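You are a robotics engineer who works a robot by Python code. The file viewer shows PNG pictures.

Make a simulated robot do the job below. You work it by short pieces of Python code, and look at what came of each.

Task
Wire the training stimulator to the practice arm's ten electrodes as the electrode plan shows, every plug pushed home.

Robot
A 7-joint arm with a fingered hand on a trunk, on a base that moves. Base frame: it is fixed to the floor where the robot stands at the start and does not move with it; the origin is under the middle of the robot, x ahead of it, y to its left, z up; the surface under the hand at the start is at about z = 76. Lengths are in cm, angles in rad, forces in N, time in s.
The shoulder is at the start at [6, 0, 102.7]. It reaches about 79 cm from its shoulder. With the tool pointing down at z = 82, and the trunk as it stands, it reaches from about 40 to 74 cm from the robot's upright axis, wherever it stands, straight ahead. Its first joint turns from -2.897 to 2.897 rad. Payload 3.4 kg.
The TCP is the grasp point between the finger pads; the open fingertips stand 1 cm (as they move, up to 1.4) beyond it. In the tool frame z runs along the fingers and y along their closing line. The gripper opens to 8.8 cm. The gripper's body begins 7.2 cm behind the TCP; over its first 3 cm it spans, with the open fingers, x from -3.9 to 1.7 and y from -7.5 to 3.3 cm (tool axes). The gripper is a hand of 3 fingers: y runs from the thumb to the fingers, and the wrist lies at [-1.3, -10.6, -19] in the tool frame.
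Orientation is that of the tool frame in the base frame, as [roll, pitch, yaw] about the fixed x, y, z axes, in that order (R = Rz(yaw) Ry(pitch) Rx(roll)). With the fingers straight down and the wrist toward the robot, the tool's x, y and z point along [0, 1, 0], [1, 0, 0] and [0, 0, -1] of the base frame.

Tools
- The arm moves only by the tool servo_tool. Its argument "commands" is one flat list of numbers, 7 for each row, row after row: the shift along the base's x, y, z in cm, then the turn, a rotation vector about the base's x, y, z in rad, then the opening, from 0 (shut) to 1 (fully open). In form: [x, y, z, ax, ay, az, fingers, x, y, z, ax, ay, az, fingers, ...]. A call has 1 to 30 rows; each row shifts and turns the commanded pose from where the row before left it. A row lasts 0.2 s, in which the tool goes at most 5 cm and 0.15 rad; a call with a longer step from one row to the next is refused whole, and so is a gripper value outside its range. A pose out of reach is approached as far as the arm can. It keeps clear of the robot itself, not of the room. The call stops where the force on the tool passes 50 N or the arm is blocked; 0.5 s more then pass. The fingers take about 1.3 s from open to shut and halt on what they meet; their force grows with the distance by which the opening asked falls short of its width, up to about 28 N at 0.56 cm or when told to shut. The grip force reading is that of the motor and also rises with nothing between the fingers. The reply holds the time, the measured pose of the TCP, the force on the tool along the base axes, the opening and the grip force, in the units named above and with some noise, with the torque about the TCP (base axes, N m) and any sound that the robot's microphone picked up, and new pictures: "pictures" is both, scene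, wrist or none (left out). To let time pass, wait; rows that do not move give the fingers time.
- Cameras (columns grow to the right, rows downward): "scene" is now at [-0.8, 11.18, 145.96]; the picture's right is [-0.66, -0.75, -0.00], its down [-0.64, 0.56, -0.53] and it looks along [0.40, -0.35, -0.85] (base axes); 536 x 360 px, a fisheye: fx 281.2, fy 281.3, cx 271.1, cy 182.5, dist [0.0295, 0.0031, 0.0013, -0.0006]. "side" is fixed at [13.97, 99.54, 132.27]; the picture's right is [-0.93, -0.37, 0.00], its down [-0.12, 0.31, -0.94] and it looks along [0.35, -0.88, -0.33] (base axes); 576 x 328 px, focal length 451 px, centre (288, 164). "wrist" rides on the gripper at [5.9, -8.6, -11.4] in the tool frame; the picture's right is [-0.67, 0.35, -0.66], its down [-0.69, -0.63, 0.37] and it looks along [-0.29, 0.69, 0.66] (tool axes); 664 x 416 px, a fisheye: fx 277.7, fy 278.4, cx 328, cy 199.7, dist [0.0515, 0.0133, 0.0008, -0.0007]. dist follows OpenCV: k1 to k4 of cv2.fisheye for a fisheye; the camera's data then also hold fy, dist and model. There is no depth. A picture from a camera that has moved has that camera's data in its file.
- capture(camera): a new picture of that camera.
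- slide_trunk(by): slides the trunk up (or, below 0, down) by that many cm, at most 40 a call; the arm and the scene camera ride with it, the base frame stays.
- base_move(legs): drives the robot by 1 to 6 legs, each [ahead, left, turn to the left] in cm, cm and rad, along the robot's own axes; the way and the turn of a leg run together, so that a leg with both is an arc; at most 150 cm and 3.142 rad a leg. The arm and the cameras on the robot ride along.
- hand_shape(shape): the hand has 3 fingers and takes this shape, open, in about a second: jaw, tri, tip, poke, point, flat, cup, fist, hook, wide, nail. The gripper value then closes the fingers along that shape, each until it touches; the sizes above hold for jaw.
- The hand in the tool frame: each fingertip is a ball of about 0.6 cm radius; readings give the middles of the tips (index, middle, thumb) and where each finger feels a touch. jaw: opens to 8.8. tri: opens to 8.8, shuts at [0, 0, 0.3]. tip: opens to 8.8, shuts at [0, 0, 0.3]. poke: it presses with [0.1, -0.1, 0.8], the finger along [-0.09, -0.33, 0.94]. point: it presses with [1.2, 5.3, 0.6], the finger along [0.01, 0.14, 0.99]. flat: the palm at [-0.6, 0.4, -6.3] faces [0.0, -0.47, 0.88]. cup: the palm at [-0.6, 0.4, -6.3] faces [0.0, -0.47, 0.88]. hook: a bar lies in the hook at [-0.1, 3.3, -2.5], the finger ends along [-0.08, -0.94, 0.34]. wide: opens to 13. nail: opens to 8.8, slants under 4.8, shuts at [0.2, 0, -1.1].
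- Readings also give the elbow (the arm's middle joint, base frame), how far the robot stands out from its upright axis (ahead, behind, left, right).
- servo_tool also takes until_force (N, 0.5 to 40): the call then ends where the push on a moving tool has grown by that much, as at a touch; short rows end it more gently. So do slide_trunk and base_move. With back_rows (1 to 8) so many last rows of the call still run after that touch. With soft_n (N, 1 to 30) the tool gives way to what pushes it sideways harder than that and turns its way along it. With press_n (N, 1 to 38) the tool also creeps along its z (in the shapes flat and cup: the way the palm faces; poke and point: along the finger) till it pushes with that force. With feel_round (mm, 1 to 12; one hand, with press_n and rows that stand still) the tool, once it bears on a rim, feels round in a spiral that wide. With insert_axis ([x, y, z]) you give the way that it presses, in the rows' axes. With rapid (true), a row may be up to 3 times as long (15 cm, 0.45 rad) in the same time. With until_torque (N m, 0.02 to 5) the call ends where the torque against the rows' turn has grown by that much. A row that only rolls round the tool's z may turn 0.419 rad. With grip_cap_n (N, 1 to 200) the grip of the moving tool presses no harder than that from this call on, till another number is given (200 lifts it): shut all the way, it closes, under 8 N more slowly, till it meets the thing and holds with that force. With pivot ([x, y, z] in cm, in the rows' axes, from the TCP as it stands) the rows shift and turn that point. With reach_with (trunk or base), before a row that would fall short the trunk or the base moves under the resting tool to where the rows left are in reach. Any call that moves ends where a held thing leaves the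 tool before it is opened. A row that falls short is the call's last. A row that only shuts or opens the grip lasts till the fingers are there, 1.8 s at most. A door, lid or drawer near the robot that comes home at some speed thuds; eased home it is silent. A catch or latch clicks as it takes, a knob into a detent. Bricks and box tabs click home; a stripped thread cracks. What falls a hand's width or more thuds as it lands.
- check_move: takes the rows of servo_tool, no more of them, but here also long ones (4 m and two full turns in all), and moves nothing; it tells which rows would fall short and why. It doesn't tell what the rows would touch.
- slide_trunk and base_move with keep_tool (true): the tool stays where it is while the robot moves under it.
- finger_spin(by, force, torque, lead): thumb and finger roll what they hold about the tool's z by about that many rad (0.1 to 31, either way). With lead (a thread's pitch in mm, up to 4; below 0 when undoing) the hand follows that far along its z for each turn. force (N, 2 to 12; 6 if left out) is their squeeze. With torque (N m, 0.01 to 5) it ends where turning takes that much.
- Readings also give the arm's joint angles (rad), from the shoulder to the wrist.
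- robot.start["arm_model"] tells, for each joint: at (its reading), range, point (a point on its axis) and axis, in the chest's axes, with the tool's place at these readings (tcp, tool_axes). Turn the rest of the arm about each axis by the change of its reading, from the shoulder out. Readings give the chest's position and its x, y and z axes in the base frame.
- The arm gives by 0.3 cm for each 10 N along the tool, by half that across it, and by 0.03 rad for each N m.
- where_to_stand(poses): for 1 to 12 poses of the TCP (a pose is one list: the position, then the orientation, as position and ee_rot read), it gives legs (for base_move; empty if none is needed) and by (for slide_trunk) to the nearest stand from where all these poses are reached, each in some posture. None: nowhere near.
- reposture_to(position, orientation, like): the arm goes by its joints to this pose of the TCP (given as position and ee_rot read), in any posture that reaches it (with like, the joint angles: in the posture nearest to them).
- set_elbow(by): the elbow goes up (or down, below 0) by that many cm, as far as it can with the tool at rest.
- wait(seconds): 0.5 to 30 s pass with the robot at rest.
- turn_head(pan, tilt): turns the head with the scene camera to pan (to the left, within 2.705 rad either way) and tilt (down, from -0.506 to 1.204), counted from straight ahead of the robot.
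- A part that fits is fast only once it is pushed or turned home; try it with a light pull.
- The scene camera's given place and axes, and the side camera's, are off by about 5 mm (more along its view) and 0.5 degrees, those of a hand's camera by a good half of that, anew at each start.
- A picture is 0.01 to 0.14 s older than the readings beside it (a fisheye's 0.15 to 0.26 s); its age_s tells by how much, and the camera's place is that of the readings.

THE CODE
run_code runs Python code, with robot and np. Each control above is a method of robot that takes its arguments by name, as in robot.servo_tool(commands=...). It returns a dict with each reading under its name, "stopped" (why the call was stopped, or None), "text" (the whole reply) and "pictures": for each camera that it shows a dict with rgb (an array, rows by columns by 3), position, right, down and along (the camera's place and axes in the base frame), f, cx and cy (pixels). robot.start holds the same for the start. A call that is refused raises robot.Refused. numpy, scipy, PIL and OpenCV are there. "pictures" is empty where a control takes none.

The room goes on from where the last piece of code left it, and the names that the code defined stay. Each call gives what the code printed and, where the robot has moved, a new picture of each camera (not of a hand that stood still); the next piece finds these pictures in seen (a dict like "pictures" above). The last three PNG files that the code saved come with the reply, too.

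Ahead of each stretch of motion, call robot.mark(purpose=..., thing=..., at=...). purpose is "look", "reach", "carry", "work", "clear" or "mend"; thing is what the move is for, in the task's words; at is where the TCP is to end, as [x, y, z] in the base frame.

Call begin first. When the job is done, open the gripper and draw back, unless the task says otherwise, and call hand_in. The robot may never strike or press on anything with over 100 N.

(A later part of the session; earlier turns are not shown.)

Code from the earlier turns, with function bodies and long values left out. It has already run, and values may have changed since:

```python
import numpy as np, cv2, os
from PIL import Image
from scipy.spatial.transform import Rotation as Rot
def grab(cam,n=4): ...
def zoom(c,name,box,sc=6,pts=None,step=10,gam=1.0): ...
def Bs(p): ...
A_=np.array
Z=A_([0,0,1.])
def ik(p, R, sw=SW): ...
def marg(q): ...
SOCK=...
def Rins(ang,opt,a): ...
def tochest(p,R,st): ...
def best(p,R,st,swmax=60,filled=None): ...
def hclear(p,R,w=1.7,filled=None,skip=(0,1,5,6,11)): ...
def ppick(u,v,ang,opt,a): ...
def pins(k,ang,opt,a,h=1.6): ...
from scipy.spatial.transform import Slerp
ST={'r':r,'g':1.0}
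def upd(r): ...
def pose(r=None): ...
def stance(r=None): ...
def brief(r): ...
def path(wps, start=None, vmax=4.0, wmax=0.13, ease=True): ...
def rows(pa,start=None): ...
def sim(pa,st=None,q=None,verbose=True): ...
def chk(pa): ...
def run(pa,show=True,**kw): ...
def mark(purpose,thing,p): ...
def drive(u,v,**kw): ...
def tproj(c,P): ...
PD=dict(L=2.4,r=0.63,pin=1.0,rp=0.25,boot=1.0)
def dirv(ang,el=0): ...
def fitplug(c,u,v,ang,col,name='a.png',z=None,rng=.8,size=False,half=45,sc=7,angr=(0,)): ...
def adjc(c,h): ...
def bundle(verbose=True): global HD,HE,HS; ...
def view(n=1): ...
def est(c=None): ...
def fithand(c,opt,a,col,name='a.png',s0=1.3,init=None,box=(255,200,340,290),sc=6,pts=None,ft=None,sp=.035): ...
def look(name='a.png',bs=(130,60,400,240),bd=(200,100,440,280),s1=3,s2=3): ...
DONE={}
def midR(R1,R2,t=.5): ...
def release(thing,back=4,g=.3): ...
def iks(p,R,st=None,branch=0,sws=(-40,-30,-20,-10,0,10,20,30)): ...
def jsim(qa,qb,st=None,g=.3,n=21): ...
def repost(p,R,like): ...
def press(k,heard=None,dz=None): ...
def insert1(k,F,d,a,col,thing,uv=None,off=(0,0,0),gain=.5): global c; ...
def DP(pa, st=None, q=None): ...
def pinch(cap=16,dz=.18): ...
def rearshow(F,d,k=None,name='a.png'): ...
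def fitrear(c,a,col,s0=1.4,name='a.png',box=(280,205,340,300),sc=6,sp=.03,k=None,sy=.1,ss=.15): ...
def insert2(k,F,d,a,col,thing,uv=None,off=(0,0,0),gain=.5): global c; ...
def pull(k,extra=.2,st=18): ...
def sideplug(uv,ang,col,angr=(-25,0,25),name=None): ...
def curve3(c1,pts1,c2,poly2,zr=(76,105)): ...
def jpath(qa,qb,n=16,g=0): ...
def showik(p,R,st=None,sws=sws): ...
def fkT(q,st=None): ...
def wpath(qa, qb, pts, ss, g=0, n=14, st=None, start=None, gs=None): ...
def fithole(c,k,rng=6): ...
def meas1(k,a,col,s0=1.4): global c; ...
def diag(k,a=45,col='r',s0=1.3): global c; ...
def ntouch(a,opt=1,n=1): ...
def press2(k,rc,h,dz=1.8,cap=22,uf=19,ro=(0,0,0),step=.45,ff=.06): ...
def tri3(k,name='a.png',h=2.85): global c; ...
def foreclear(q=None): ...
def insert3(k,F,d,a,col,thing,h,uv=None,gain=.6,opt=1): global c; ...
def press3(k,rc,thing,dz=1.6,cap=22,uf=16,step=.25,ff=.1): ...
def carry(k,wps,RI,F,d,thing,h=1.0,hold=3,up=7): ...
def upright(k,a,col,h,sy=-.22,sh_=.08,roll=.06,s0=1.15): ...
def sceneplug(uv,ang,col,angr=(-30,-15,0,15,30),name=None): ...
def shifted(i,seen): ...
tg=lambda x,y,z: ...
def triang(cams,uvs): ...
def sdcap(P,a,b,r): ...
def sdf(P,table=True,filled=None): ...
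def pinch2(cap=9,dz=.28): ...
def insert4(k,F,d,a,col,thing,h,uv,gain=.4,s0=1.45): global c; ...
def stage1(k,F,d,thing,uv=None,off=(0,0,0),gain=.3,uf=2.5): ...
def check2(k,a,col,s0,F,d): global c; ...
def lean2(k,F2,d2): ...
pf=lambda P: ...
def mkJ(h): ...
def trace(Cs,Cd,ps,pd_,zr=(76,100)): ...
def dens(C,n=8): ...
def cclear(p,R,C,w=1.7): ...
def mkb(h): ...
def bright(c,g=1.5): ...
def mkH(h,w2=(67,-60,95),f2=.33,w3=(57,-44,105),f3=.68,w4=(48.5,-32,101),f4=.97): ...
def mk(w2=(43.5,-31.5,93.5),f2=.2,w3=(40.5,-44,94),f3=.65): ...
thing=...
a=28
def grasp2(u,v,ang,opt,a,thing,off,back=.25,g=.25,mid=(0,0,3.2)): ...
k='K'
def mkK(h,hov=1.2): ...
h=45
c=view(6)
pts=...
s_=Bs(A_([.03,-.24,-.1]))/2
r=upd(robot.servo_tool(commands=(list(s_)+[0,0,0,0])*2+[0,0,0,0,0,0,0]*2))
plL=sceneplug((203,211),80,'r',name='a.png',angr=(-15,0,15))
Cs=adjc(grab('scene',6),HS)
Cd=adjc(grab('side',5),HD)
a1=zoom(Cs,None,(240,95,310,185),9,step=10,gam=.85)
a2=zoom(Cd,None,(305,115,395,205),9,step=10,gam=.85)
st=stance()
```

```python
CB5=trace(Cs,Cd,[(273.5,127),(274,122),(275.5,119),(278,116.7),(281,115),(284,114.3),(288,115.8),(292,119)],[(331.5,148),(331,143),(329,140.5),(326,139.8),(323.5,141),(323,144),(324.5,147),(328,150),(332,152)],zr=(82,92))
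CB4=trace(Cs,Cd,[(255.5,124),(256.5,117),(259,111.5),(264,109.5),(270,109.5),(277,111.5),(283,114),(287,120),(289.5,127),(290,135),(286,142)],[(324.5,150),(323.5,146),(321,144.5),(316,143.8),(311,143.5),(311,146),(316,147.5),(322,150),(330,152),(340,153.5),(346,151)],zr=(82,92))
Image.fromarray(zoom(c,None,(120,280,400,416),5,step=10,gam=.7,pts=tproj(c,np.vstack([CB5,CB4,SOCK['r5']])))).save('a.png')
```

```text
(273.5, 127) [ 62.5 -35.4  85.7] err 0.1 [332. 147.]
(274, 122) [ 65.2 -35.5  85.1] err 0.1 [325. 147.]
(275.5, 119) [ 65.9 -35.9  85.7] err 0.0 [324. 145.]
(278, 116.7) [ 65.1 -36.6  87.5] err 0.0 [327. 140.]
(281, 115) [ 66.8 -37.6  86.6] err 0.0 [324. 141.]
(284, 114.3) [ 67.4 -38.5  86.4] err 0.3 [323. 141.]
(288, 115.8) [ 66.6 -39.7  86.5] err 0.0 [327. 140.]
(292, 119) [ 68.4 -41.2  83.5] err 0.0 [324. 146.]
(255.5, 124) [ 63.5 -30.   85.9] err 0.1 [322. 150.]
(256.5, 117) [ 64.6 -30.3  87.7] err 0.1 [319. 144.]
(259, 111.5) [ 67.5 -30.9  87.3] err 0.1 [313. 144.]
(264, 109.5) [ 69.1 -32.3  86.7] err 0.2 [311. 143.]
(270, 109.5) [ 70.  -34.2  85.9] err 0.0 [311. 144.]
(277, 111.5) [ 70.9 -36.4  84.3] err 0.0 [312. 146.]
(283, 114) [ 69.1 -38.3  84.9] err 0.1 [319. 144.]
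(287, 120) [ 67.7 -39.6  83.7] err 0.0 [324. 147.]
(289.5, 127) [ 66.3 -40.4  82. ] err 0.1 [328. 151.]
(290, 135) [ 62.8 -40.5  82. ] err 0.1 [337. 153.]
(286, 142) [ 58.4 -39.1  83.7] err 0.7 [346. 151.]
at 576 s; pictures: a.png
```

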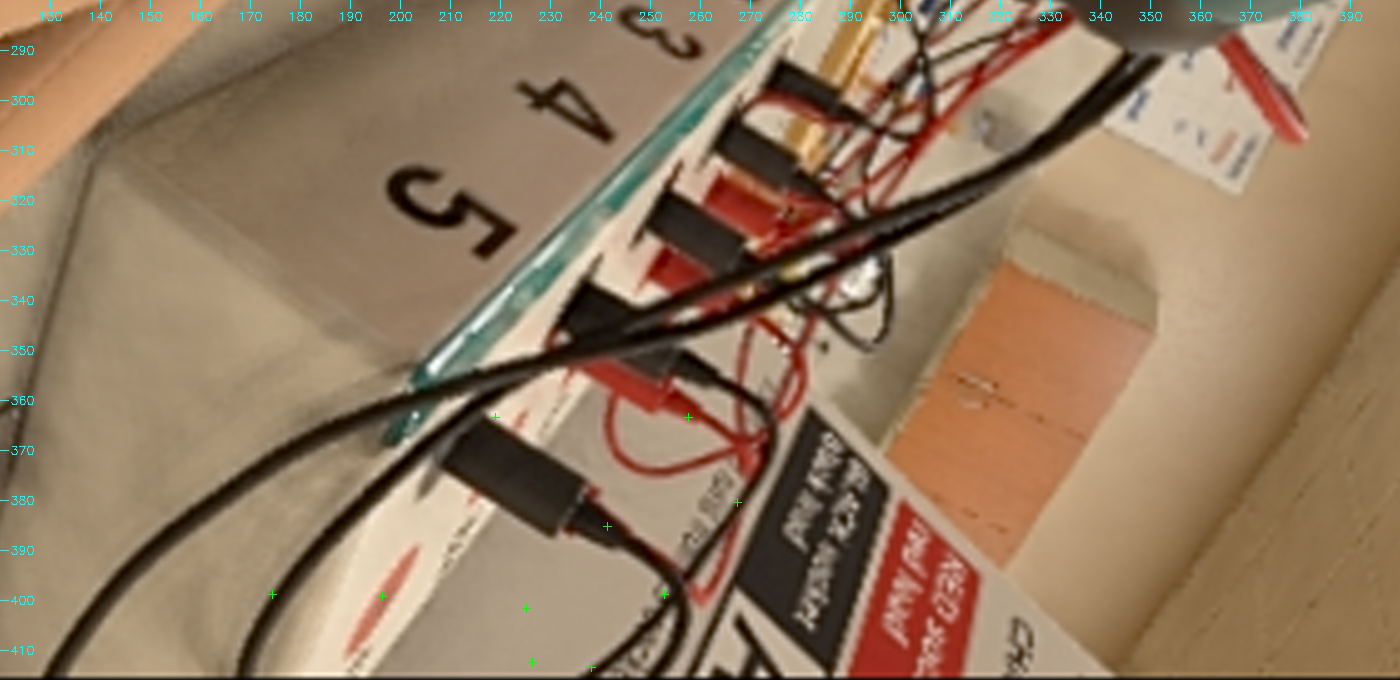

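```python
p,R=pose();a=42;pP,RP=ppick(*plL,1,a);pH=pP+Z*4.5-dirv(plL[2])*3.5-dirv(plL[2]-90)*.4
print(np.degrees(Rot.from_matrix(RP@R.T).magnitude()),Rot.from_matrix(RP@R.T).as_rotvec());showik(pP,RP,sws=(-90,-75,-60,-45,-30,-15,0,15,30,45))
CK=A_([[47,-40.2,87.5],[47.8,-39.6,90],[49,-37.5,91.5],[49,-34.5,91],[47,-33.5,89],[44.5,-34.5,86],[42,-36,82],[40,-36,78],[38.5,-33,76.3],[38,-25,76.3]])
def mk(w2=(44,-42,95),f2=.15,w3=(43,-31,97),f3=.55,w4=(39,-21,89),f4=.93):
    wps=[(p-R[:,2]*3+Z*1.2,midR(R,RP,.01),.3),(A_(w2,float),midR(R,RP,f2),.3),(A_(w3,float),midR(R,RP,f3),.3),(A_(w4,float),midR(R,RP,f4),.3),(pH,RP,.3)]
    pa=path(wps,vmax=3.6,wmax=.12);pa+=pa[-1:]*3;return pa
g_=ST['g'];ST['g']=.3;pa=mk();pb=pa[:-3]+path([(pP,RP,.3)],start=(pH,RP));ST['g']=g_;q=sim(pb);t=chk(pb);print([cclear(q_,R_,CK,w=2)[0] for q_,R_,_ in pb])
```

```text
159.95033701612851 [ 1.055  1.972 -1.671]
  b 0 sw 0 [-0.78  0.66  0.    2.35 -2.72  0.82 -2.23] m 0.14
  b 0 sw 15 [-0.38  0.71  0.37  2.35 -2.68  0.91 -2.49] m 0.18
  b 0 sw 30 [-0.06  0.84  0.66  2.35 -2.68  1.01 -2.73] m 0.18
  b 1 sw -75 [-2.02  1.44 -1.09  2.35 -0.23 -0.66  2.64] m 0.22
  b 1 sw -60 [-1.89  1.22 -1.    2.35 -0.08 -0.63  2.28] m 0.22
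  b 1 sw -45 [-1.72  1.01 -0.86  2.35  0.09 -0.63  1.9 ] m 0.22
  b 1 sw -30 [-1.49  0.84 -0.66  2.35  0.24 -0.67  1.54] m 0.22
  b 1 sw -15 [-1.17  0.71 -0.37  2.35  0.35 -0.73  1.21] m 0.22
  b 1 sw 0 [-0.78  0.66  0.    2.35  0.42 -0.82  0.92] m 0.22
  b 1 sw 15 [-0.38  0.71  0.37  2.35  0.46 -0.91  0.65] m 0.22
  b 1 sw 30 [-0.06  0.84  0.66  2.35  0.46 -1.01  0.41] m 0.22
  b 1 sw 45 [ 0.17  1.01  0.86  2.35  0.43 -1.11  0.18] m 0.22
  n=27 margin -0.16 dq 3.19 hand 0.7 (row 26) forearm 10.7 wristR 20 sw -28..94 qend [-1.41  0.8  -0.59  2.35  0.27 -0.68  1.45]
  check: would fall short: row 8, 9, 10, 11, 12, 13, 14, 15, 16, 17, 18, 19, 20, 21, 22, 23, 24 (row 8: joint 7 at its end (1 is at the shoulder); short by 1.3 cm and 0.122 rad; another posture of the arm reaches the last pose; with reach_with the robot looks for a place from which the rows are in reach)
[np.float64(1.9), np.float64(3.4), np.float64(4.4), np.float64(5.5), np.float64(5.9), np.float64(5.9), np.float64(5.8), np.float64(5.8), np.float64(5.9), np.float64(6.1), np.float64(6.6), np.float64(7.0), np.float64(7.3), np.float64(7.8), np.float64(8.4), np.float64(9.1), np.float64(9.9), np.float64(10.4), np.float64(10.3), np.float64(10.2), np.float64(9.9), np.float64(9.4), np.float64(9.0), np.float64(7.7), np.float64(6.2), np.float64(5.6), np.float64(5.2)]
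at 576 s; pictures: scene, wrist, side
```

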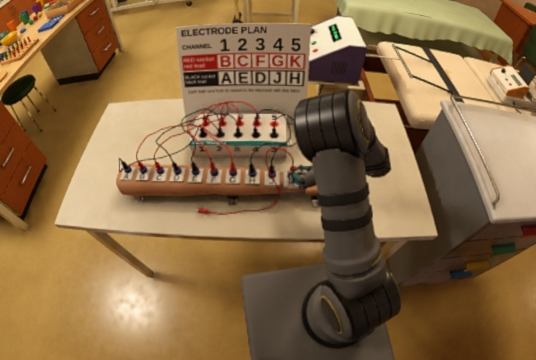

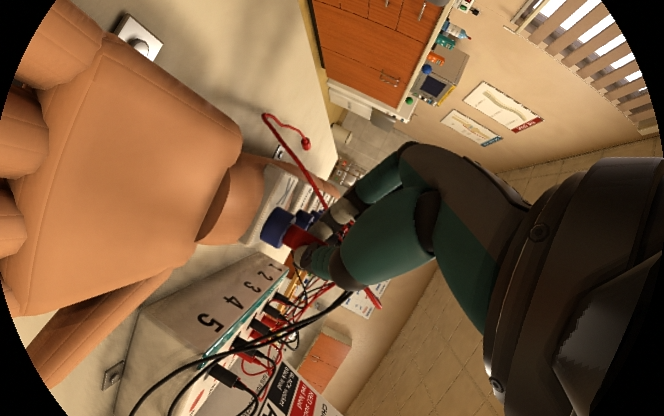

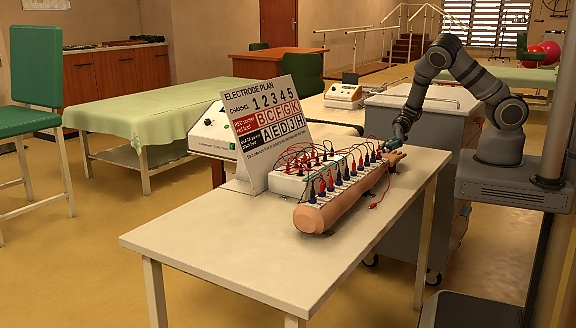

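```python
qa=A_(ST['r']['joint angles'])
def qfor(p_,R_,sw,near,st=None):
    pc,Rc,Rb=tochest(p_,R_,st or stance());Q=ik(pc,Rc,np.radians([sw]))[0].reshape(-1,7);return Q[np.abs(Q-near).sum(1).argmin()]
def mkL(sw=-25,w2=(44.5,-42,95),f2=.15,w3=(44,-31,98),f3=.55,w4=(39.5,-21,89),f4=.93,n=25):
    qb=qfor(pH,RP,sw,A_([-1.28,0.75,-0.47,2.35,0.32,-0.7,1.3]))
    pa,Q=wpath(qa,qb,[p,p-R[:,2]*3+Z*1.2,w2,w3,w4,pH],[0,.01,f2,f3,f4,1],g=.3,n=n);pa[-1]=(pH,RP,.3)
    rw=rows(pa);print('max step %.1f turn %.3f'%(np.linalg.norm(rw[:,:3],axis=1).max(),np.linalg.norm(rw[:,3:6],axis=1).max()),'margin',round(min(marg(q_) for q_ in Q),2));return pa,Q
for sw in (-35,-20,0):
    pa,Q=mkL(sw);pb=pa+path([(pP,RP,.3)],start=(pH,RP));sim(pb);chk(pb);print(min(cclear(q_,R_,CK,w=2)[0] for q_,R_,_ in pb))
```

```text
max step 2.3 turn 0.222 margin -0.06
  n=27 margin -0.06 dq 0.24 hand 0.7 (row 26) forearm 10.7 wristR 22 sw -28..14 qend [-1.45  0.82 -0.63  2.35  0.26 -0.67  1.49]
  check: would fall short: row 17, 18, 19, 20, 21, 22, 23 (row 17: joint 4 at its end (1 is at the shoulder); short by 2.2 cm and 0.209 rad; another posture of the arm reaches the last pose; with reach_with the robot looks for a place from which the rows are in reach)
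1.9
max step 2.3 turn 0.212 margin -0.06
  n=27 margin -0.06 dq 0.23 hand 0.7 (row 26) forearm 10.7 wristR 22 sw -28..14 qend [-1.45  0.82 -0.63  2.35  0.26 -0.67  1.49]
  check: would fall short: row 16, 17, 18, 19, 20, 21, 22, 23, 24 (row 16: joint 4 at its end (1 is at the shoulder); short by 0.6 cm and 0.052 rad; another posture of the arm reaches the last pose; with reach_with the robot looks for a place from which the rows are in reach)
1.9
max step 2.4 turn 0.229 margin -0.06
  n=27 margin -0.06 dq 0.58 hand 0.7 (row 26) forearm 10.7 wristR 21 sw -28..10 qend [-0.78  0.66  0.    2.35  0.42 -0.82  0.92]
  check: would fall short: row 16, 17, 18, 19, 20, 21, 22, 23, 24 (row 16: joint 4 at its end (1 is at the shoulder); short by 1.9 cm and 0.244 rad; another posture of the arm reaches the last pose; with reach_with the robot looks for a place from which the rows are in reach)
1.9
at 576 s; pictures: scene, wrist, side
```

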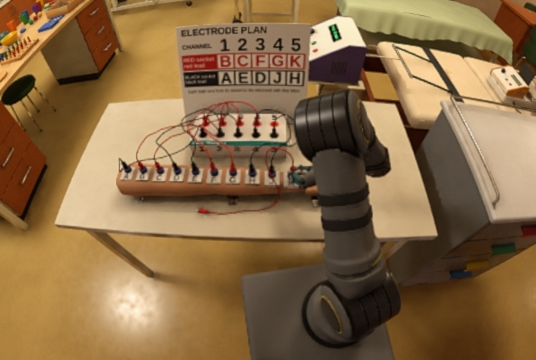

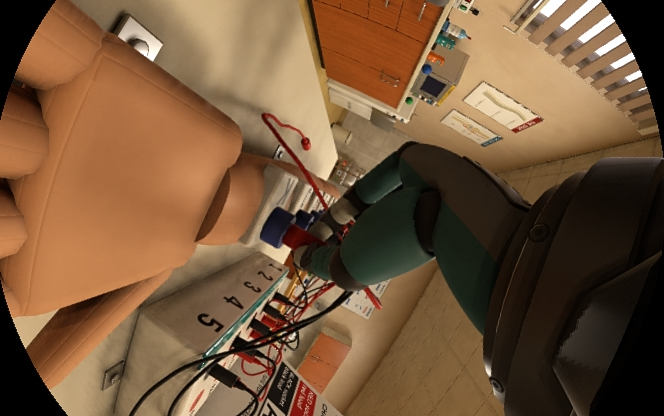

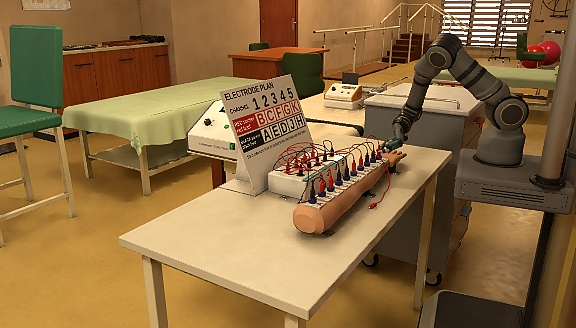

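```python
def resamp(pa,start=None,vmax=3.6,wmax=.135):
    p0,R0=start or pose();ps=A_([p0]+[x[0] for x in pa]);ro=Rot.from_matrix(A_([R0]+[x[1] for x in pa]))
    dd=np.maximum(np.maximum(np.linalg.norm(np.diff(ps,axis=0),axis=1)/vmax,(ro[1:]*ro[:-1].inv()).magnitude()/wmax),1e-4);tt=np.r_[0,np.cumsum(dd)]
    n=int(np.ceil(tt[-1]+1.3));w=np.ones(n);w[0]=.5;w[-1]=.4;w[-2]=.8;t=np.clip(np.cumsum(w)/w.sum()*tt[-1],0,tt[-1]);Rr=Slerp(tt,ro)(t).as_matrix()
    return [(A_([np.interp(x,tt,ps[:,j]) for j in range(3)]),Rr[i],pa[-1][2]) for i,x in enumerate(t)]
def mkL(sw=-25,w2=(45,-41.5,95),f2=.15,w3=(47,-26,98),f3=.55,w4=(41,-16,89),f4=.9):
    qb=qfor(pH,RP,sw,A_([-1.28,0.75,-0.47,2.35,0.32,-0.7,1.3]))
    pa,Q=wpath(qa,qb,[p,p-R[:,2]*3+Z*1.2,w2,w3,w4,pH],[0,.01,f2,f3,f4,1],g=.3,n=60);pa[-1]=(pH,RP,.3);pa=resamp(pa)
    print('rows',len(pa),'margin',round(min(marg(q_) for q_ in Q),2),'q4 max',Q[:,3].max().round(2),'end',Q[-1].round(2));return pa,Q
for kw in [dict(),dict(w3=(49,-24,99),f3=.55,w4=(42.5,-14,91),f4=.88),dict(w3=(48,-23,98),f3=.5,w4=(42,-14,91),f4=.82)]:
    pa,Q=mkL(**kw);pb=pa+path([(pP,RP,.3)],start=(pH,RP));sim(pb);chk(pb);print(min(cclear(q_,R_,CK,w=2)[0] for q_,R_,_ in pb),[hclear(q_,R_,w=2)[0] for q_,R_,_ in pa[-12:]])
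```

```text
rows 30 margin 0.03 q4 max 2.54 end [-1.56  0.6  -0.79  2.54  0.16 -0.65  1.46]
  n=32 margin 0.03 dq 0.66 hand 0.7 (row 31) forearm 10.7 wristR 23 sw -28..6 qend [-0.78  0.66  0.    2.35  0.42 -0.82  0.92]
  check: every row is in reach
1.8 [np.float64(4.7), np.float64(4.2), np.float64(3.9), np.float64(3.8), np.float64(3.4), np.float64(2.8), np.float64(2.5), np.float64(2.5), np.float64(2.9), np.float64(3.1), np.float64(2.6), np.float64(2.5)]
rows 30 margin 0.03 q4 max 2.54 end [-1.56  0.6  -0.79  2.54  0.16 -0.65  1.46]
  n=32 margin 0.03 dq 0.49 hand 0.7 (row 31) forearm 10.7 wristR 23 sw -28..6 qend [-1.37  0.78 -0.55  2.35  0.29 -0.69  1.4 ]
  check: every row is in reach
1.8 [np.float64(5.6), np.float64(5.4), np.float64(4.5), np.float64(3.7), np.float64(3.2), np.float64(2.8), np.float64(2.6), np.float64(2.6), np.float64(2.8), np.float64(2.9), np.float64(2.5), np.float64(2.5)]
rows 30 margin 0.03 q4 max 2.54 end [-1.56  0.6  -0.79  2.54  0.16 -0.65  1.46]
  n=32 margin 0.03 dq 0.53 hand 0.7 (row 31) forearm 10.7 wristR 23 sw -28..6 qend [-0.89  0.67 -0.1   2.35  0.41 -0.79  0.99]
  check: every row is in reach
1.8 [np.float64(4.9), np.float64(4.2), np.float64(3.6), np.float64(3.3), np.float64(3.1), np.float64(3.0), np.float64(2.9), np.float64(3.0), np.float64(3.3), np.float64(3.0), np.float64(2.6), np.float64(2.5)]
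at 576 s; pictures: scene, wrist, side
```

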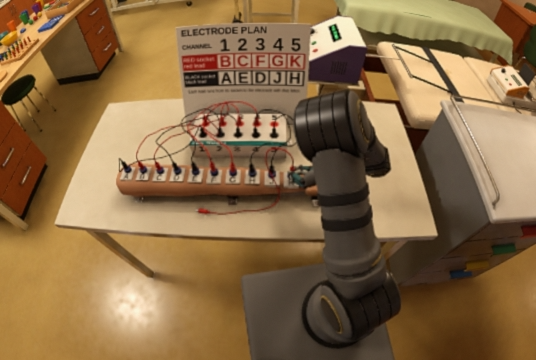

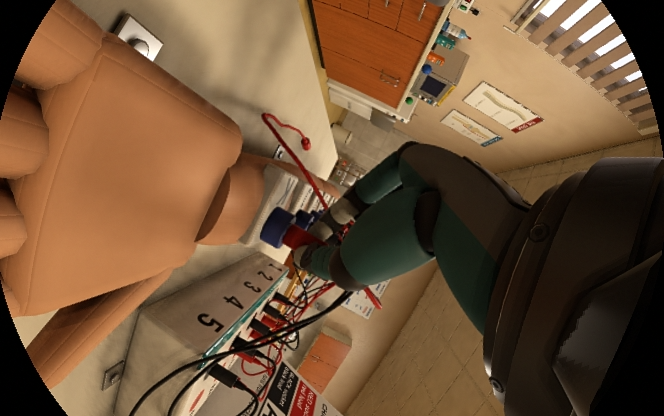

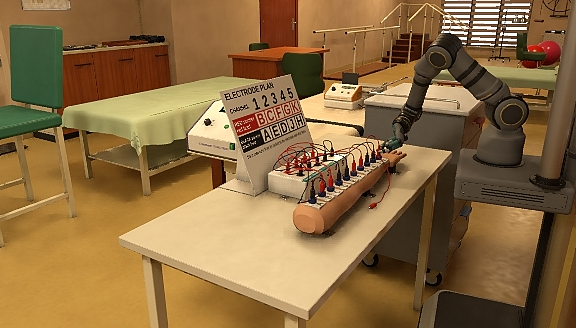

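```python
release(thing);p,R=pose()
pa=path([(p-R[:,2]*3+Z*1.0,R,.3),(p-R[:,2]*3.5+Z*6,R,.3)],vmax=3);print(min(hclear(q_,R_,w=2)[0] for q_,R_,_ in pa));t=chk(pa)
if t.startswith('every'):
    r=run(pa)
    if not r['stopped']:
        thing='red lead for channel 5, plug for red socket 5';mark('reach',thing,pP);r=drive(-2.0,-50.0)
        look('l.png',bs=(130,50,400,230))
```

```text
released w 2.74 None None
2.8
  check: every row is in reach
t 579.1 stop: None | p [ 44.54 -42.5   93.68] F [-0.5  0.   0.1] Tq [ 0.    0.   -0.05] w 2.76 gf 0.1 q [-0.37  0.47 -1.01  2.21  1.32  1.73  2.37]
    {'fingertips': [[-0.05, 2.03, 0.33], [-0.77, -0.32, -3.97], [0.03, -2.01, 0.32]], "joints allow a turn about the tool's z of": [1.047, -1.745]}
t 580.4 stop: None | p [ 37.74 -42.99  93.67] F [0.1 0.5 1.4] Tq [-0.   -0.03  0.  ] w 2.76 gf 0.1 q [-0.37  0.47 -1.01  2.21  1.32  1.73  2.37]
    {'fingertips': [[-0.05, 2.03, 0.33], [-0.77, -0.32, -3.97], [0.03, -2.01, 0.32]]}
[ -2.06 -50.53   9.66 102.26] [-11.04, -49.51, -0.01]
at 580 s; pictures: scene, wrist, side, l.png
```

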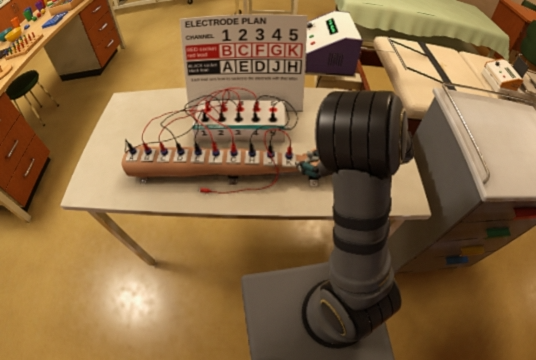

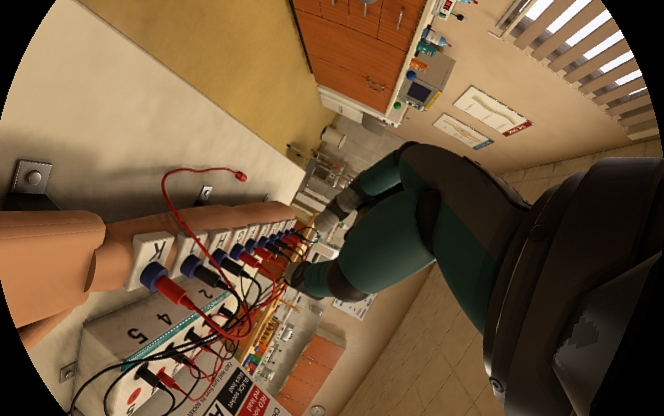

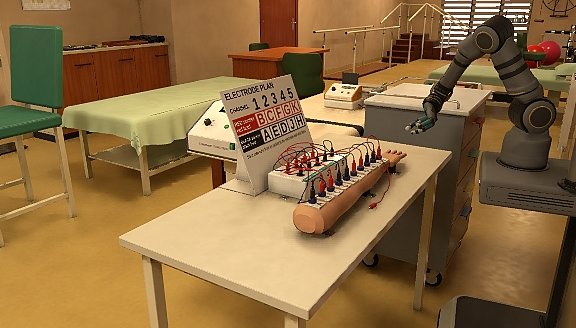

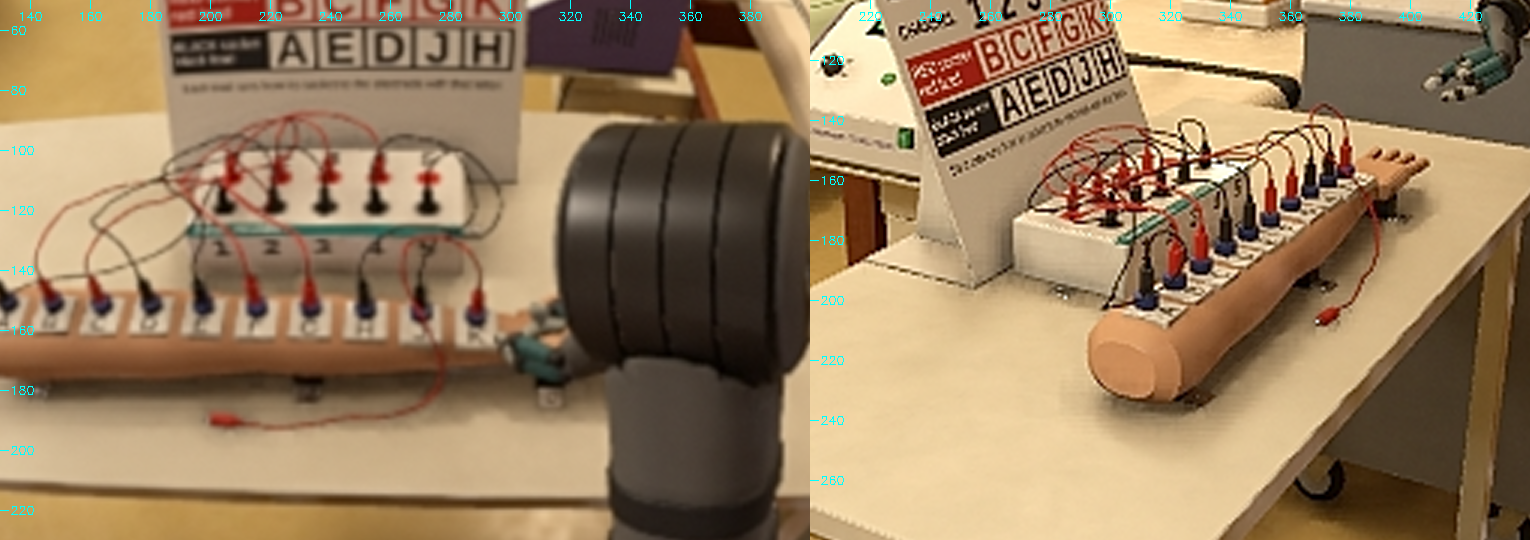

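```python
pl=sceneplug((204.5,190),80,'r',name='a.png',angr=(-10,0,10));print(pl,plL)
p,R=pose();qa=A_(ST['r']['joint angles']);pP,RP=ppick(*plL,1,a);pH=pP+Z*4.5-dirv(plL[2])*3.5-dirv(plL[2]-90)*.5
def mkL(sw=-25,w3=(41,-29,97),f3=.5,w4=(39,-18.5,88.5),f4=.9):
    qb=qfor(pH,RP,sw,A_([-1.28,0.75,-0.47,2.35,0.32,-0.7,1.3]))
    pa,Q=wpath(qa,qb,[p,w3,w4,pH],[0,f3,f4,1],g=.3,n=60);pa[-1]=(pH,RP,.3);pa=resamp(pa,wmax=.14)
    print('rows',len(pa),'margin',round(min(marg(q_) for q_ in Q),2),'q4 max',Q[:,3].max().round(2),'end',Q[-1].round(2));return pa,Q
for kw in [dict(),dict(sw=-10),dict(w3=(43,-27,97),w4=(40,-17,89))]:
    pa,Q=mkL(**kw);pb=pa+path([(pP,RP,.3)],start=(pH,RP));sim(pb);chk(pb);print(min(cclear(q_,R_,CK,w=2)[0] for q_,R_,_ in pb),min(hclear(q_,R_,w=2)[0] for q_,R_,_ in pa))
```

```text
plug [ 38.9  -15.92] ang 91.3 [] score 0.50
(np.float64(38.900567195747044), np.float64(-15.917503199395071), np.float64(91.30961873850096)) (np.float64(38.945936936357775), np.float64(-15.946186789765715), np.float64(80.60200498255102))
rows 27 margin 0.22 q4 max 2.34 end [-1.27  0.67 -0.72  2.34 -0.08 -0.62  1.54]
  n=29 margin 0.22 dq 0.57 hand 0.7 (row 28) forearm 10.7 wristR 28 sw -24..6 qend [-1.14  0.84 -0.53  2.16  0.08 -0.63  1.45]
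  check: every row is in reach
5.2 2.6
rows 27 margin 0.23 q4 max 2.34 end [-0.88  0.54 -0.33  2.34  0.1  -0.62  1.16]
  n=29 margin 0.23 dq 0.60 hand 0.7 (row 28) forearm 10.7 wristR 28 sw -20..8 qend [-0.65  0.73 -0.05  2.16  0.25 -0.68  0.94]
  check: every row is in reach
5.2 2.6
rows 27 margin 0.23 q4 max 2.34 end [-1.27  0.67 -0.72  2.34 -0.08 -0.62  1.54]
  n=29 margin 0.23 dq 0.54 hand 0.7 (row 28) forearm 10.7 wristR 28 sw -20..-4 qend [-0.7   0.73 -0.1   2.16  0.24 -0.67  0.99]
  check: every row is in reach
5.2 2.6
at 580 s; pictures: scene, wrist, side, a.png
```

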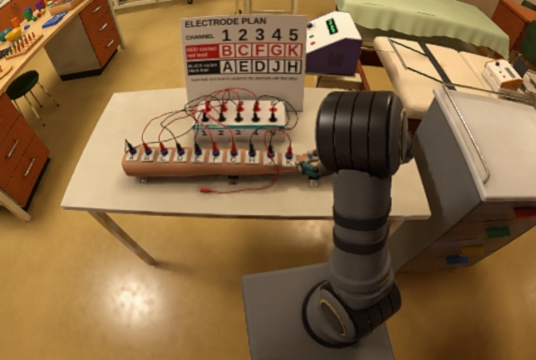

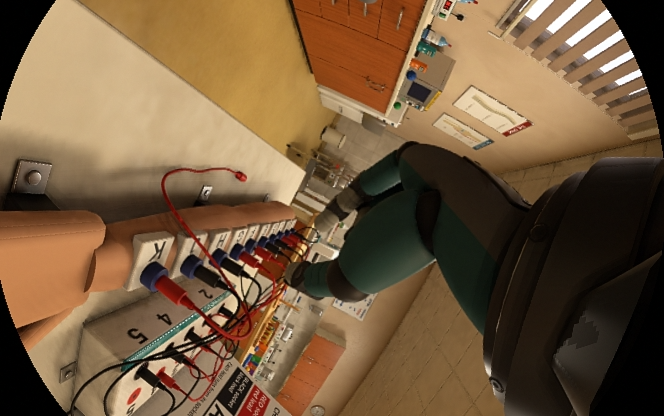

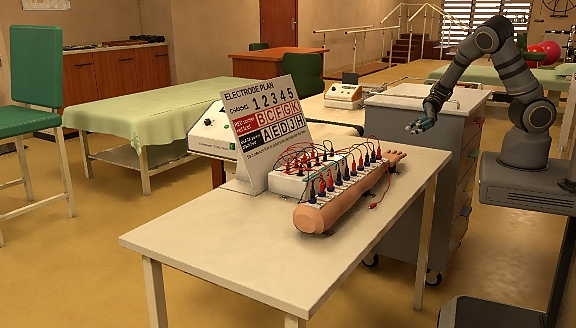

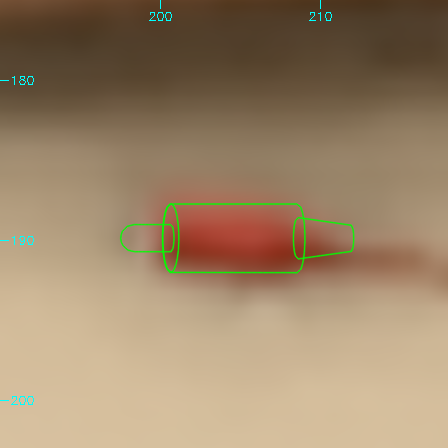

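```python
pa,Q=mkL(sw=-20);pa+=pa[-1:]*3;t=chk(pa);print(len(pa))
if t.startswith('every'):
    mark('reach',thing,pP);r=run(pa)
    c=view(3);pl=fitplug(c,*plL,'r',name='a.png',angr=(-8,0,8),rng=.8)
    Image.fromarray(zoom(c,None,(150,80,450,330),3,step=20,gam=.7)).save('b.png')
```

```text
rows 27 margin 0.22 q4 max 2.34 end [-1.16  0.61 -0.61  2.34 -0.02 -0.62  1.41]
  check: every row is in reach
30
t 586.4 stop: None | p [ 37.85 -19.63  81.25] F [ 0.6  0.1 -0.2] Tq [-0.04 -0.01  0.01] w 2.76 gf 0.0 q [-0.97  0.56 -0.43  2.34  0.05 -0.62  1.24]
    {'mean force': [0.05, -0.04, -0.3], 'fingertips': [[-0.05, 2.03, 0.33], [-0.77, -0.32, -3.97], [0.03, -2.01, 0.32]], "joints allow a turn about the tool's z of": [3.491, -5.934]}
plug [ 38.71 -15.94] ang 82.5 [] score 0.62
at 586 s; pictures: scene, wrist, side, a.png, b.png
```

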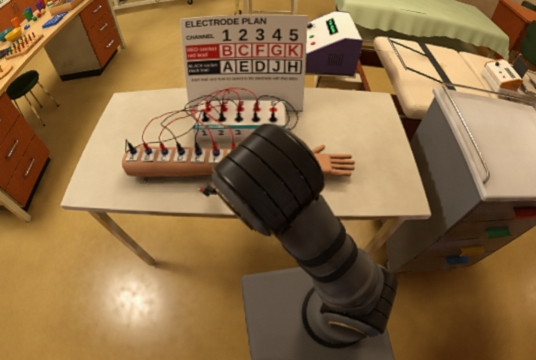

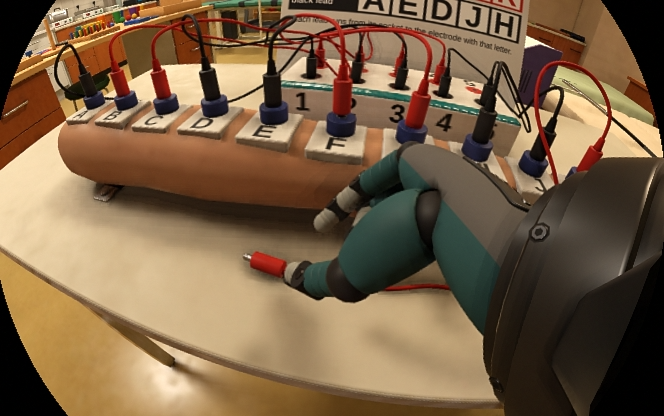

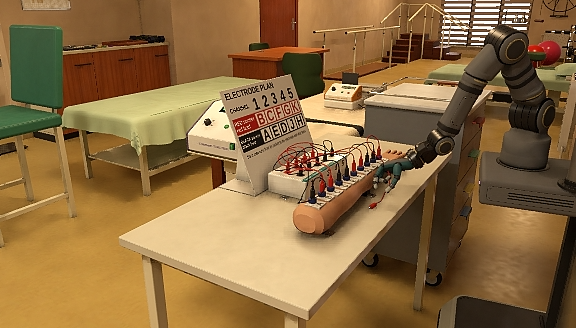

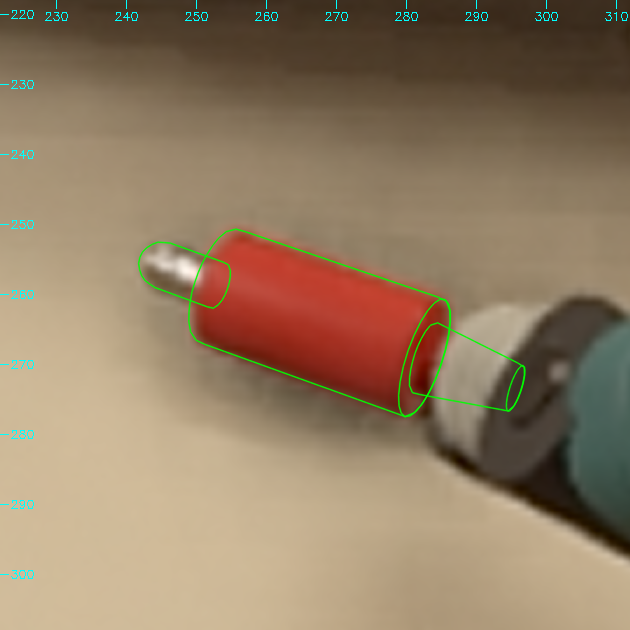

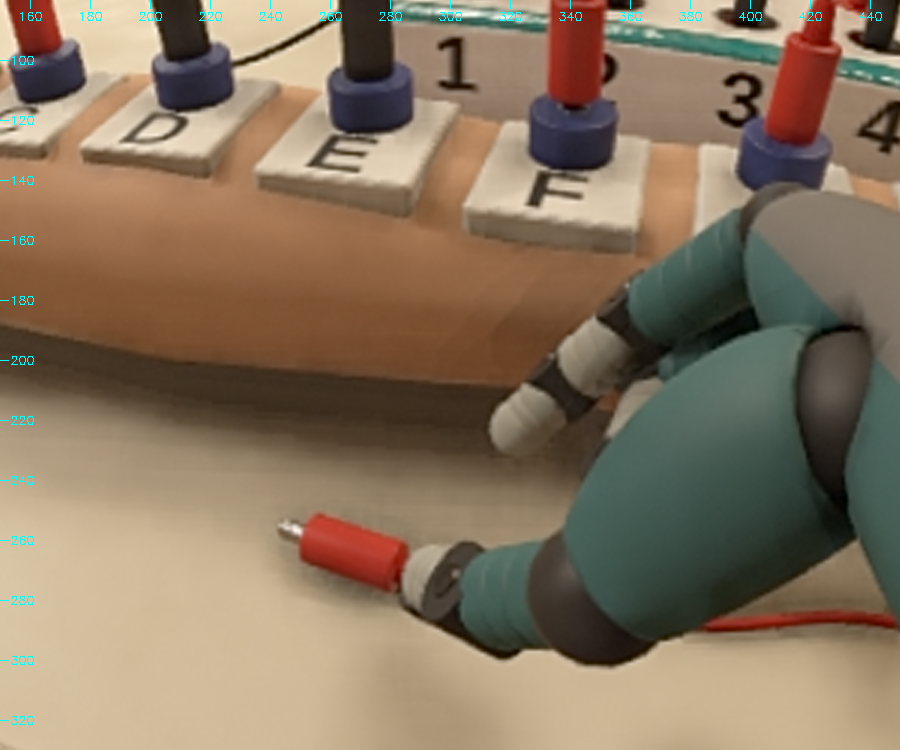

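```python
c=view(8);ims=[]
for k_ in 'ABCDEFGHJ':
    u_=tproj(c,SOCK[k_])[0];bx=(int(u_[0]-24),int(u_[1]-44),int(u_[0]+24),int(u_[1]+20))
    ims.append(zoom(c,None,bx,8,pts=tproj(c,[SOCK[k_],SOCK[k_]+Z*2.4]),step=10,gam=.7))
Image.fromarray(np.vstack([np.hstack(ims[3:7]),np.hstack([ims[0],ims[1],ims[2],ims[7]])])).save('a.png')
```

```text
at 586 s; pictures: a.png
```

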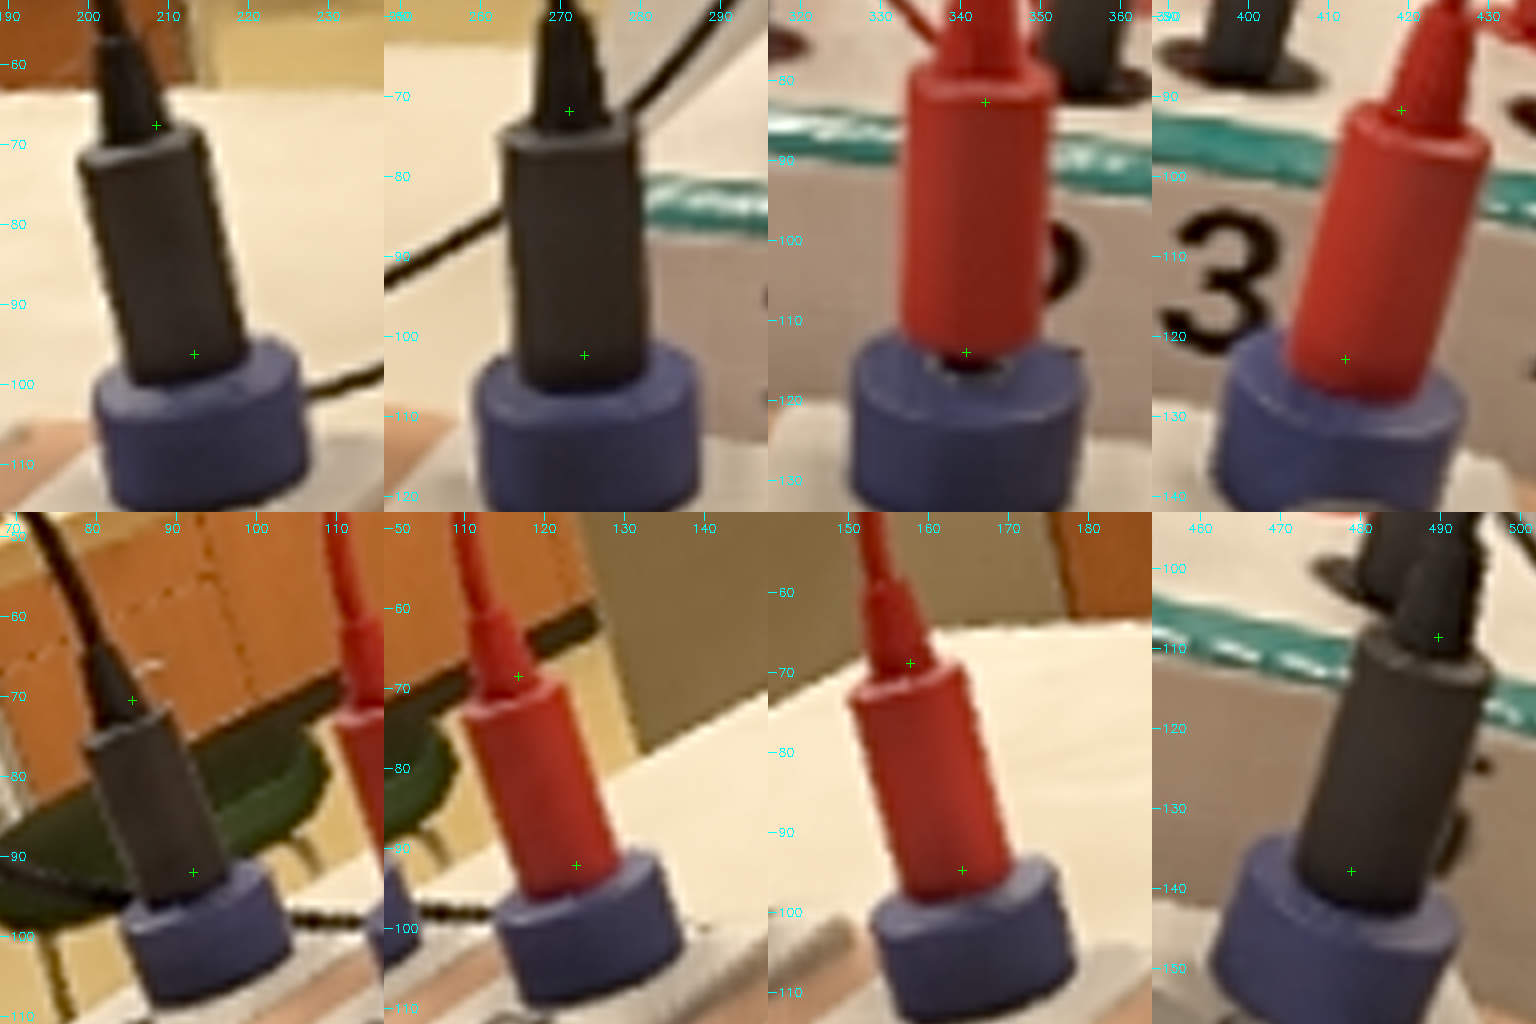

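```python
ims=[]
for k_ in ['b1','b2','b3','b4','b5','r1','r2','r3','r4','J']:
    u_=tproj(c,SOCK[k_])[0];bx=(int(u_[0]-15),int(u_[1]-30),int(u_[0]+15),int(u_[1]+10))
    ims.append(zoom(c,None,bx,10,pts=tproj(c,[SOCK[k_],SOCK[k_]+Z*2.4]),step=10,gam=.7))
Image.fromarray(np.vstack([np.hstack(ims[:5]),np.hstack(ims[5:])])).save('a.png')
```

```text
at 586 s; pictures: a.png
```

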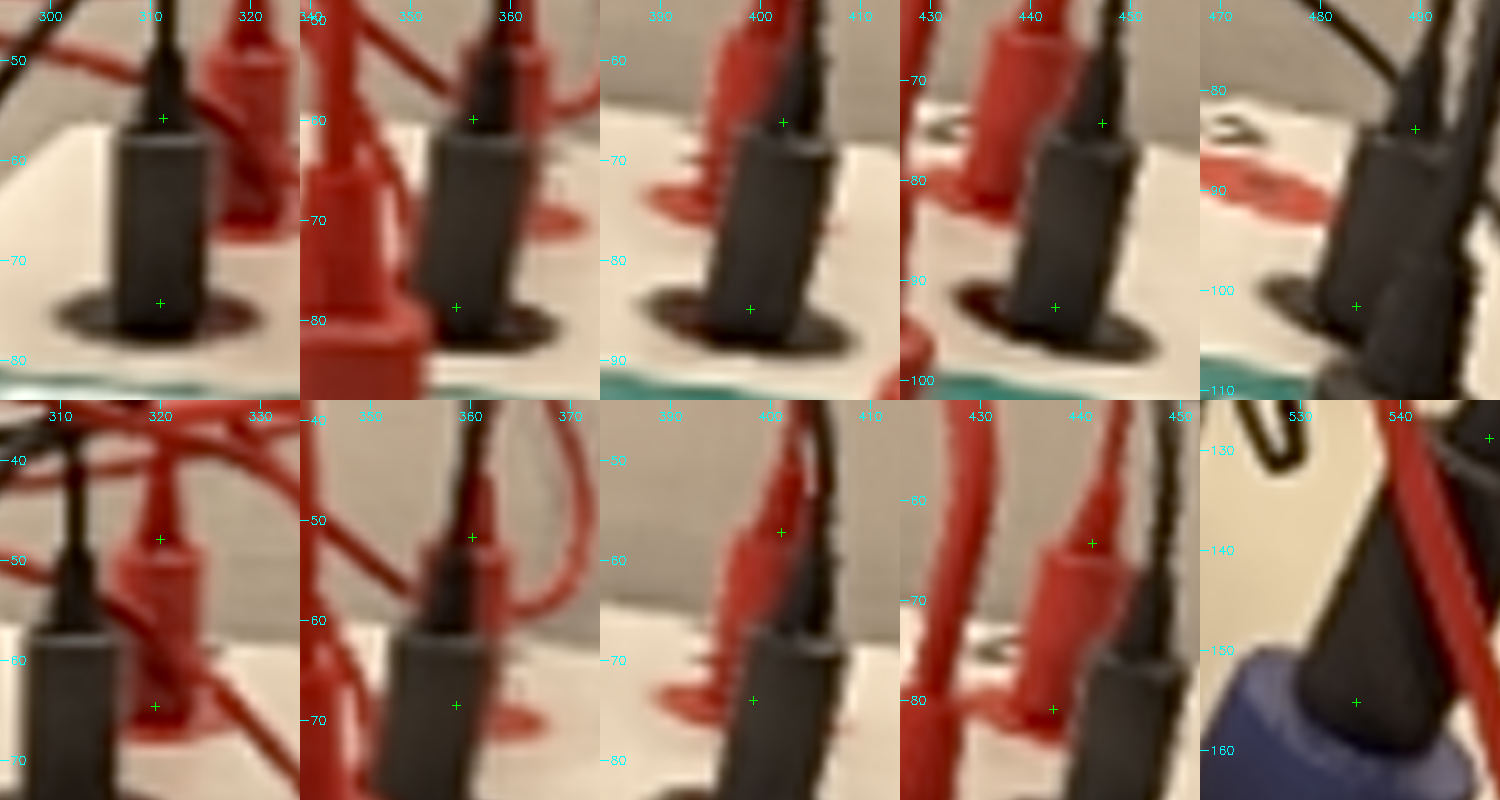

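```python
DONE['F']=False
a=42;pP,RP=ppick(*pl,1,a);print(hclear(pP-A_([.2,0,0]),RP,w=1.8))
o=grasp2(*pl,1,a,thing,off=(-.2,0,0),back=.2,mid=(-.3,-.8,2.6))
if o and abs(est()[0][2]-o[1][2])<.35:
    r=pinch2();ntouch(a,1)
    c=view(3);F,d=fithand(c,1,a,'r',s0=1.45,name='a.png',box=(235,190,355,285))
else:
    c=view(2);print('not pinched',est()[0],o and o[1])
```

```text
(np.float64(1.1), 7)
t 590.6 stop: stopped in row 5: the force on the tool changed by as much as was asked; the commanded pose now lies on the row's line, as far along as the tool got | p [ 38.46 -16.37  77.  ] F [ 0.4 -0.4 -0.1] Tq [-0.02 -0.01 -0.02] w 2.19 gf 0.1 q [-0.97  0.76 -0.38  2.18  0.08 -0.66  1.28]
    {'fingertips': [[0.01, 1.69, 0.33], [-0.65, -0.25, -3.94], [-0.11, -1.72, 0.27]], 'touch': [None, None, [-0.42, -1.94, 1.01]], "joints allow a turn about the tool's z of": [3.491, -5.585], 'stopped in row 5': "the force on the tool changed by as much as was asked; the commanded pose now lies on the row's line, as far along as the tool got"}
t 592.3 stop: None | p [ 38.37 -16.39  77.03] F [0.5 0.5 2.4] Tq [ 0.02  0.02 -0.04] w 0.91 gf 9.1 q [-0.97  0.77 -0.38  2.18  0.09 -0.67  1.28]
    {'mean force': [0.77, 0.24, 3.07], 'fingertips': [[0.05, 0.85, 0.3], [-0.7, -0.34, -4.41], [0.09, -1.04, 0.22]], 'touch': [[0.03, 0.63, 0.41], None, [0.08, -0.81, 0.29]], "joints allow a turn about the tool's z of": [3.491, -5.585]}
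touch offsets [-0.1, -0.06] tip distance 1.89
inhand pitch 43.2 yaw -4.6 s 1.54 n -0.17 m 0.00 tip [ 1.76 -0.26  2.08] score 55
at 592 s; pictures: scene, wrist, side, a.png
```

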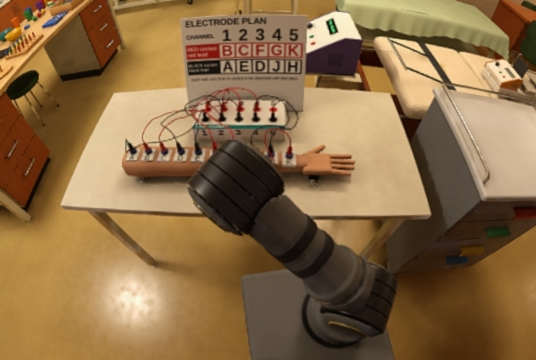

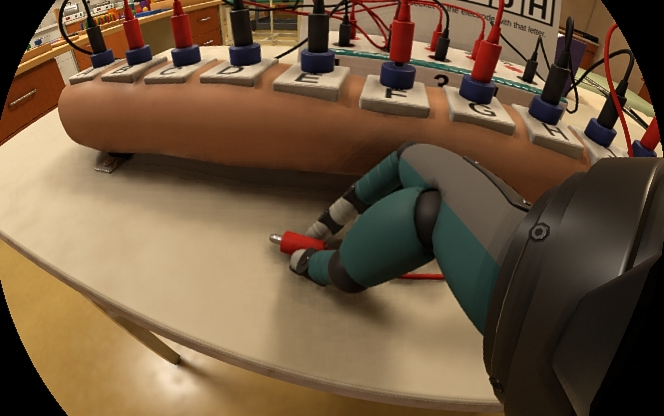

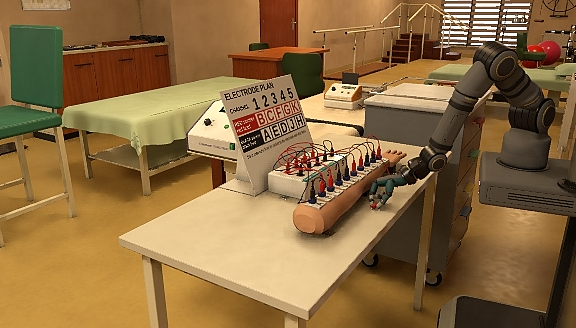

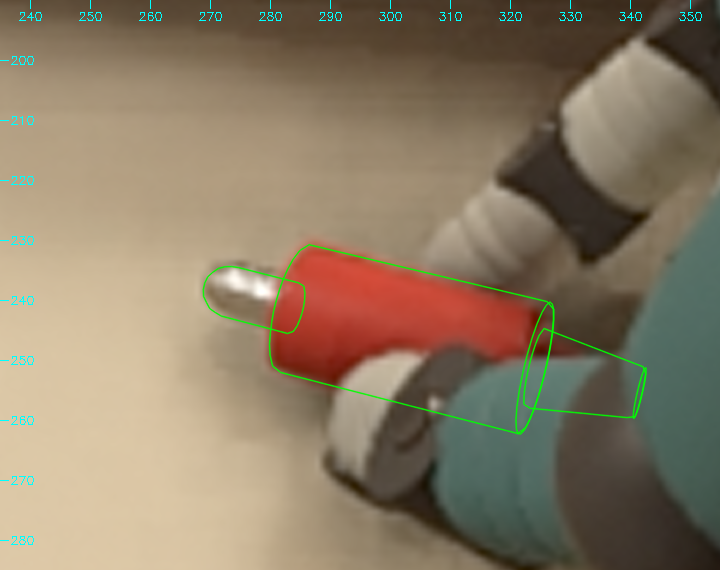

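```python
p,R=pose();k='r5';Fh,dh=F.copy(),d.copy()
def mk5(h,hov=1.3):
    RI=Rins(h,1,a);pI=SOCK[k]+Z*hov-RI@(Fh+dh*PD['pin'])
    wps=[(p+Z*4+A_([-.6,0,0]),midR(R,RI,.01),0),(A_([38.5,-17.5,96]),midR(R,RI,.17),0),(A_([43,-21,111]),midR(R,RI,.45),0),(A_([53,-28,116]),midR(R,RI,.72),0),(A_([64,-34.5,104]),midR(R,RI,.97),0),(pI+Z*6,RI,0),(pI,RI,0)]
    pa=path(wps,vmax=3.9,wmax=.125);pa+=pa[-1:]*2;return pa,pI,RI
C5=A_([[62.4,-35.4,86],[63,-35.6,87.2],[64.3,-36.2,87.7],[65.5,-36.9,87.4],[66.8,-37.7,86.6],[67.6,-38.8,85.5],[68,-40,84.3]])
for h in (5,12,18):
    pa,pI,RI=mk5(h);print(h,len(pa));sim(pa);chk(pa);print(hclear(pI-Z*2.3,RI),cclear(pI-Z*2.3,RI,C5),cclear(pI-Z*2.3,RI,CB4[1:5]))
```

```text
5 27
  n=27 margin 0.26 dq 0.82 hand 1.8 (row 0) forearm 11.1 wristR 30 sw -14..48 qend [ 0.65  1.17  0.94  1.23  0.1   0.38 -2.3 ]
  check: every row is in reach
(np.float64(0.9), 3) (np.float64(0.7), 2, array([ 64.8, -36.5,  87.6])) (np.float64(1.2), 10, array([ 65.7, -30.5,  87.5]))
12 27
  n=27 margin 0.12 dq 0.73 hand 1.8 (row 0) forearm 12.4 wristR 30 sw -14..64 qend [-2.44 -1.33 -2.    1.12 -0.24  0.56 -2.21]
  check: every row is in reach
(np.float64(1.4), 3) (np.float64(0.8), 2, array([ 65. , -36.6,  87.5])) (np.float64(1.6), 10, array([ 65.5, -30.4,  87.6]))
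18 27
  n=27 margin 0.04 dq 0.53 hand 1.7 (row 24) forearm 12.8 wristR 29 sw -14..80 qend [-2.47 -1.39 -1.95  1.   -0.26  0.72 -2.3 ]
  check: every row is in reach
(np.float64(1.1), 7) (np.float64(0.8), 1, array([ 67. , -38. ,  86.3])) (np.float64(1.9), 10, array([ 65.2, -30.4,  87.6]))
at 592 s; pictures: scene, wrist, side
```

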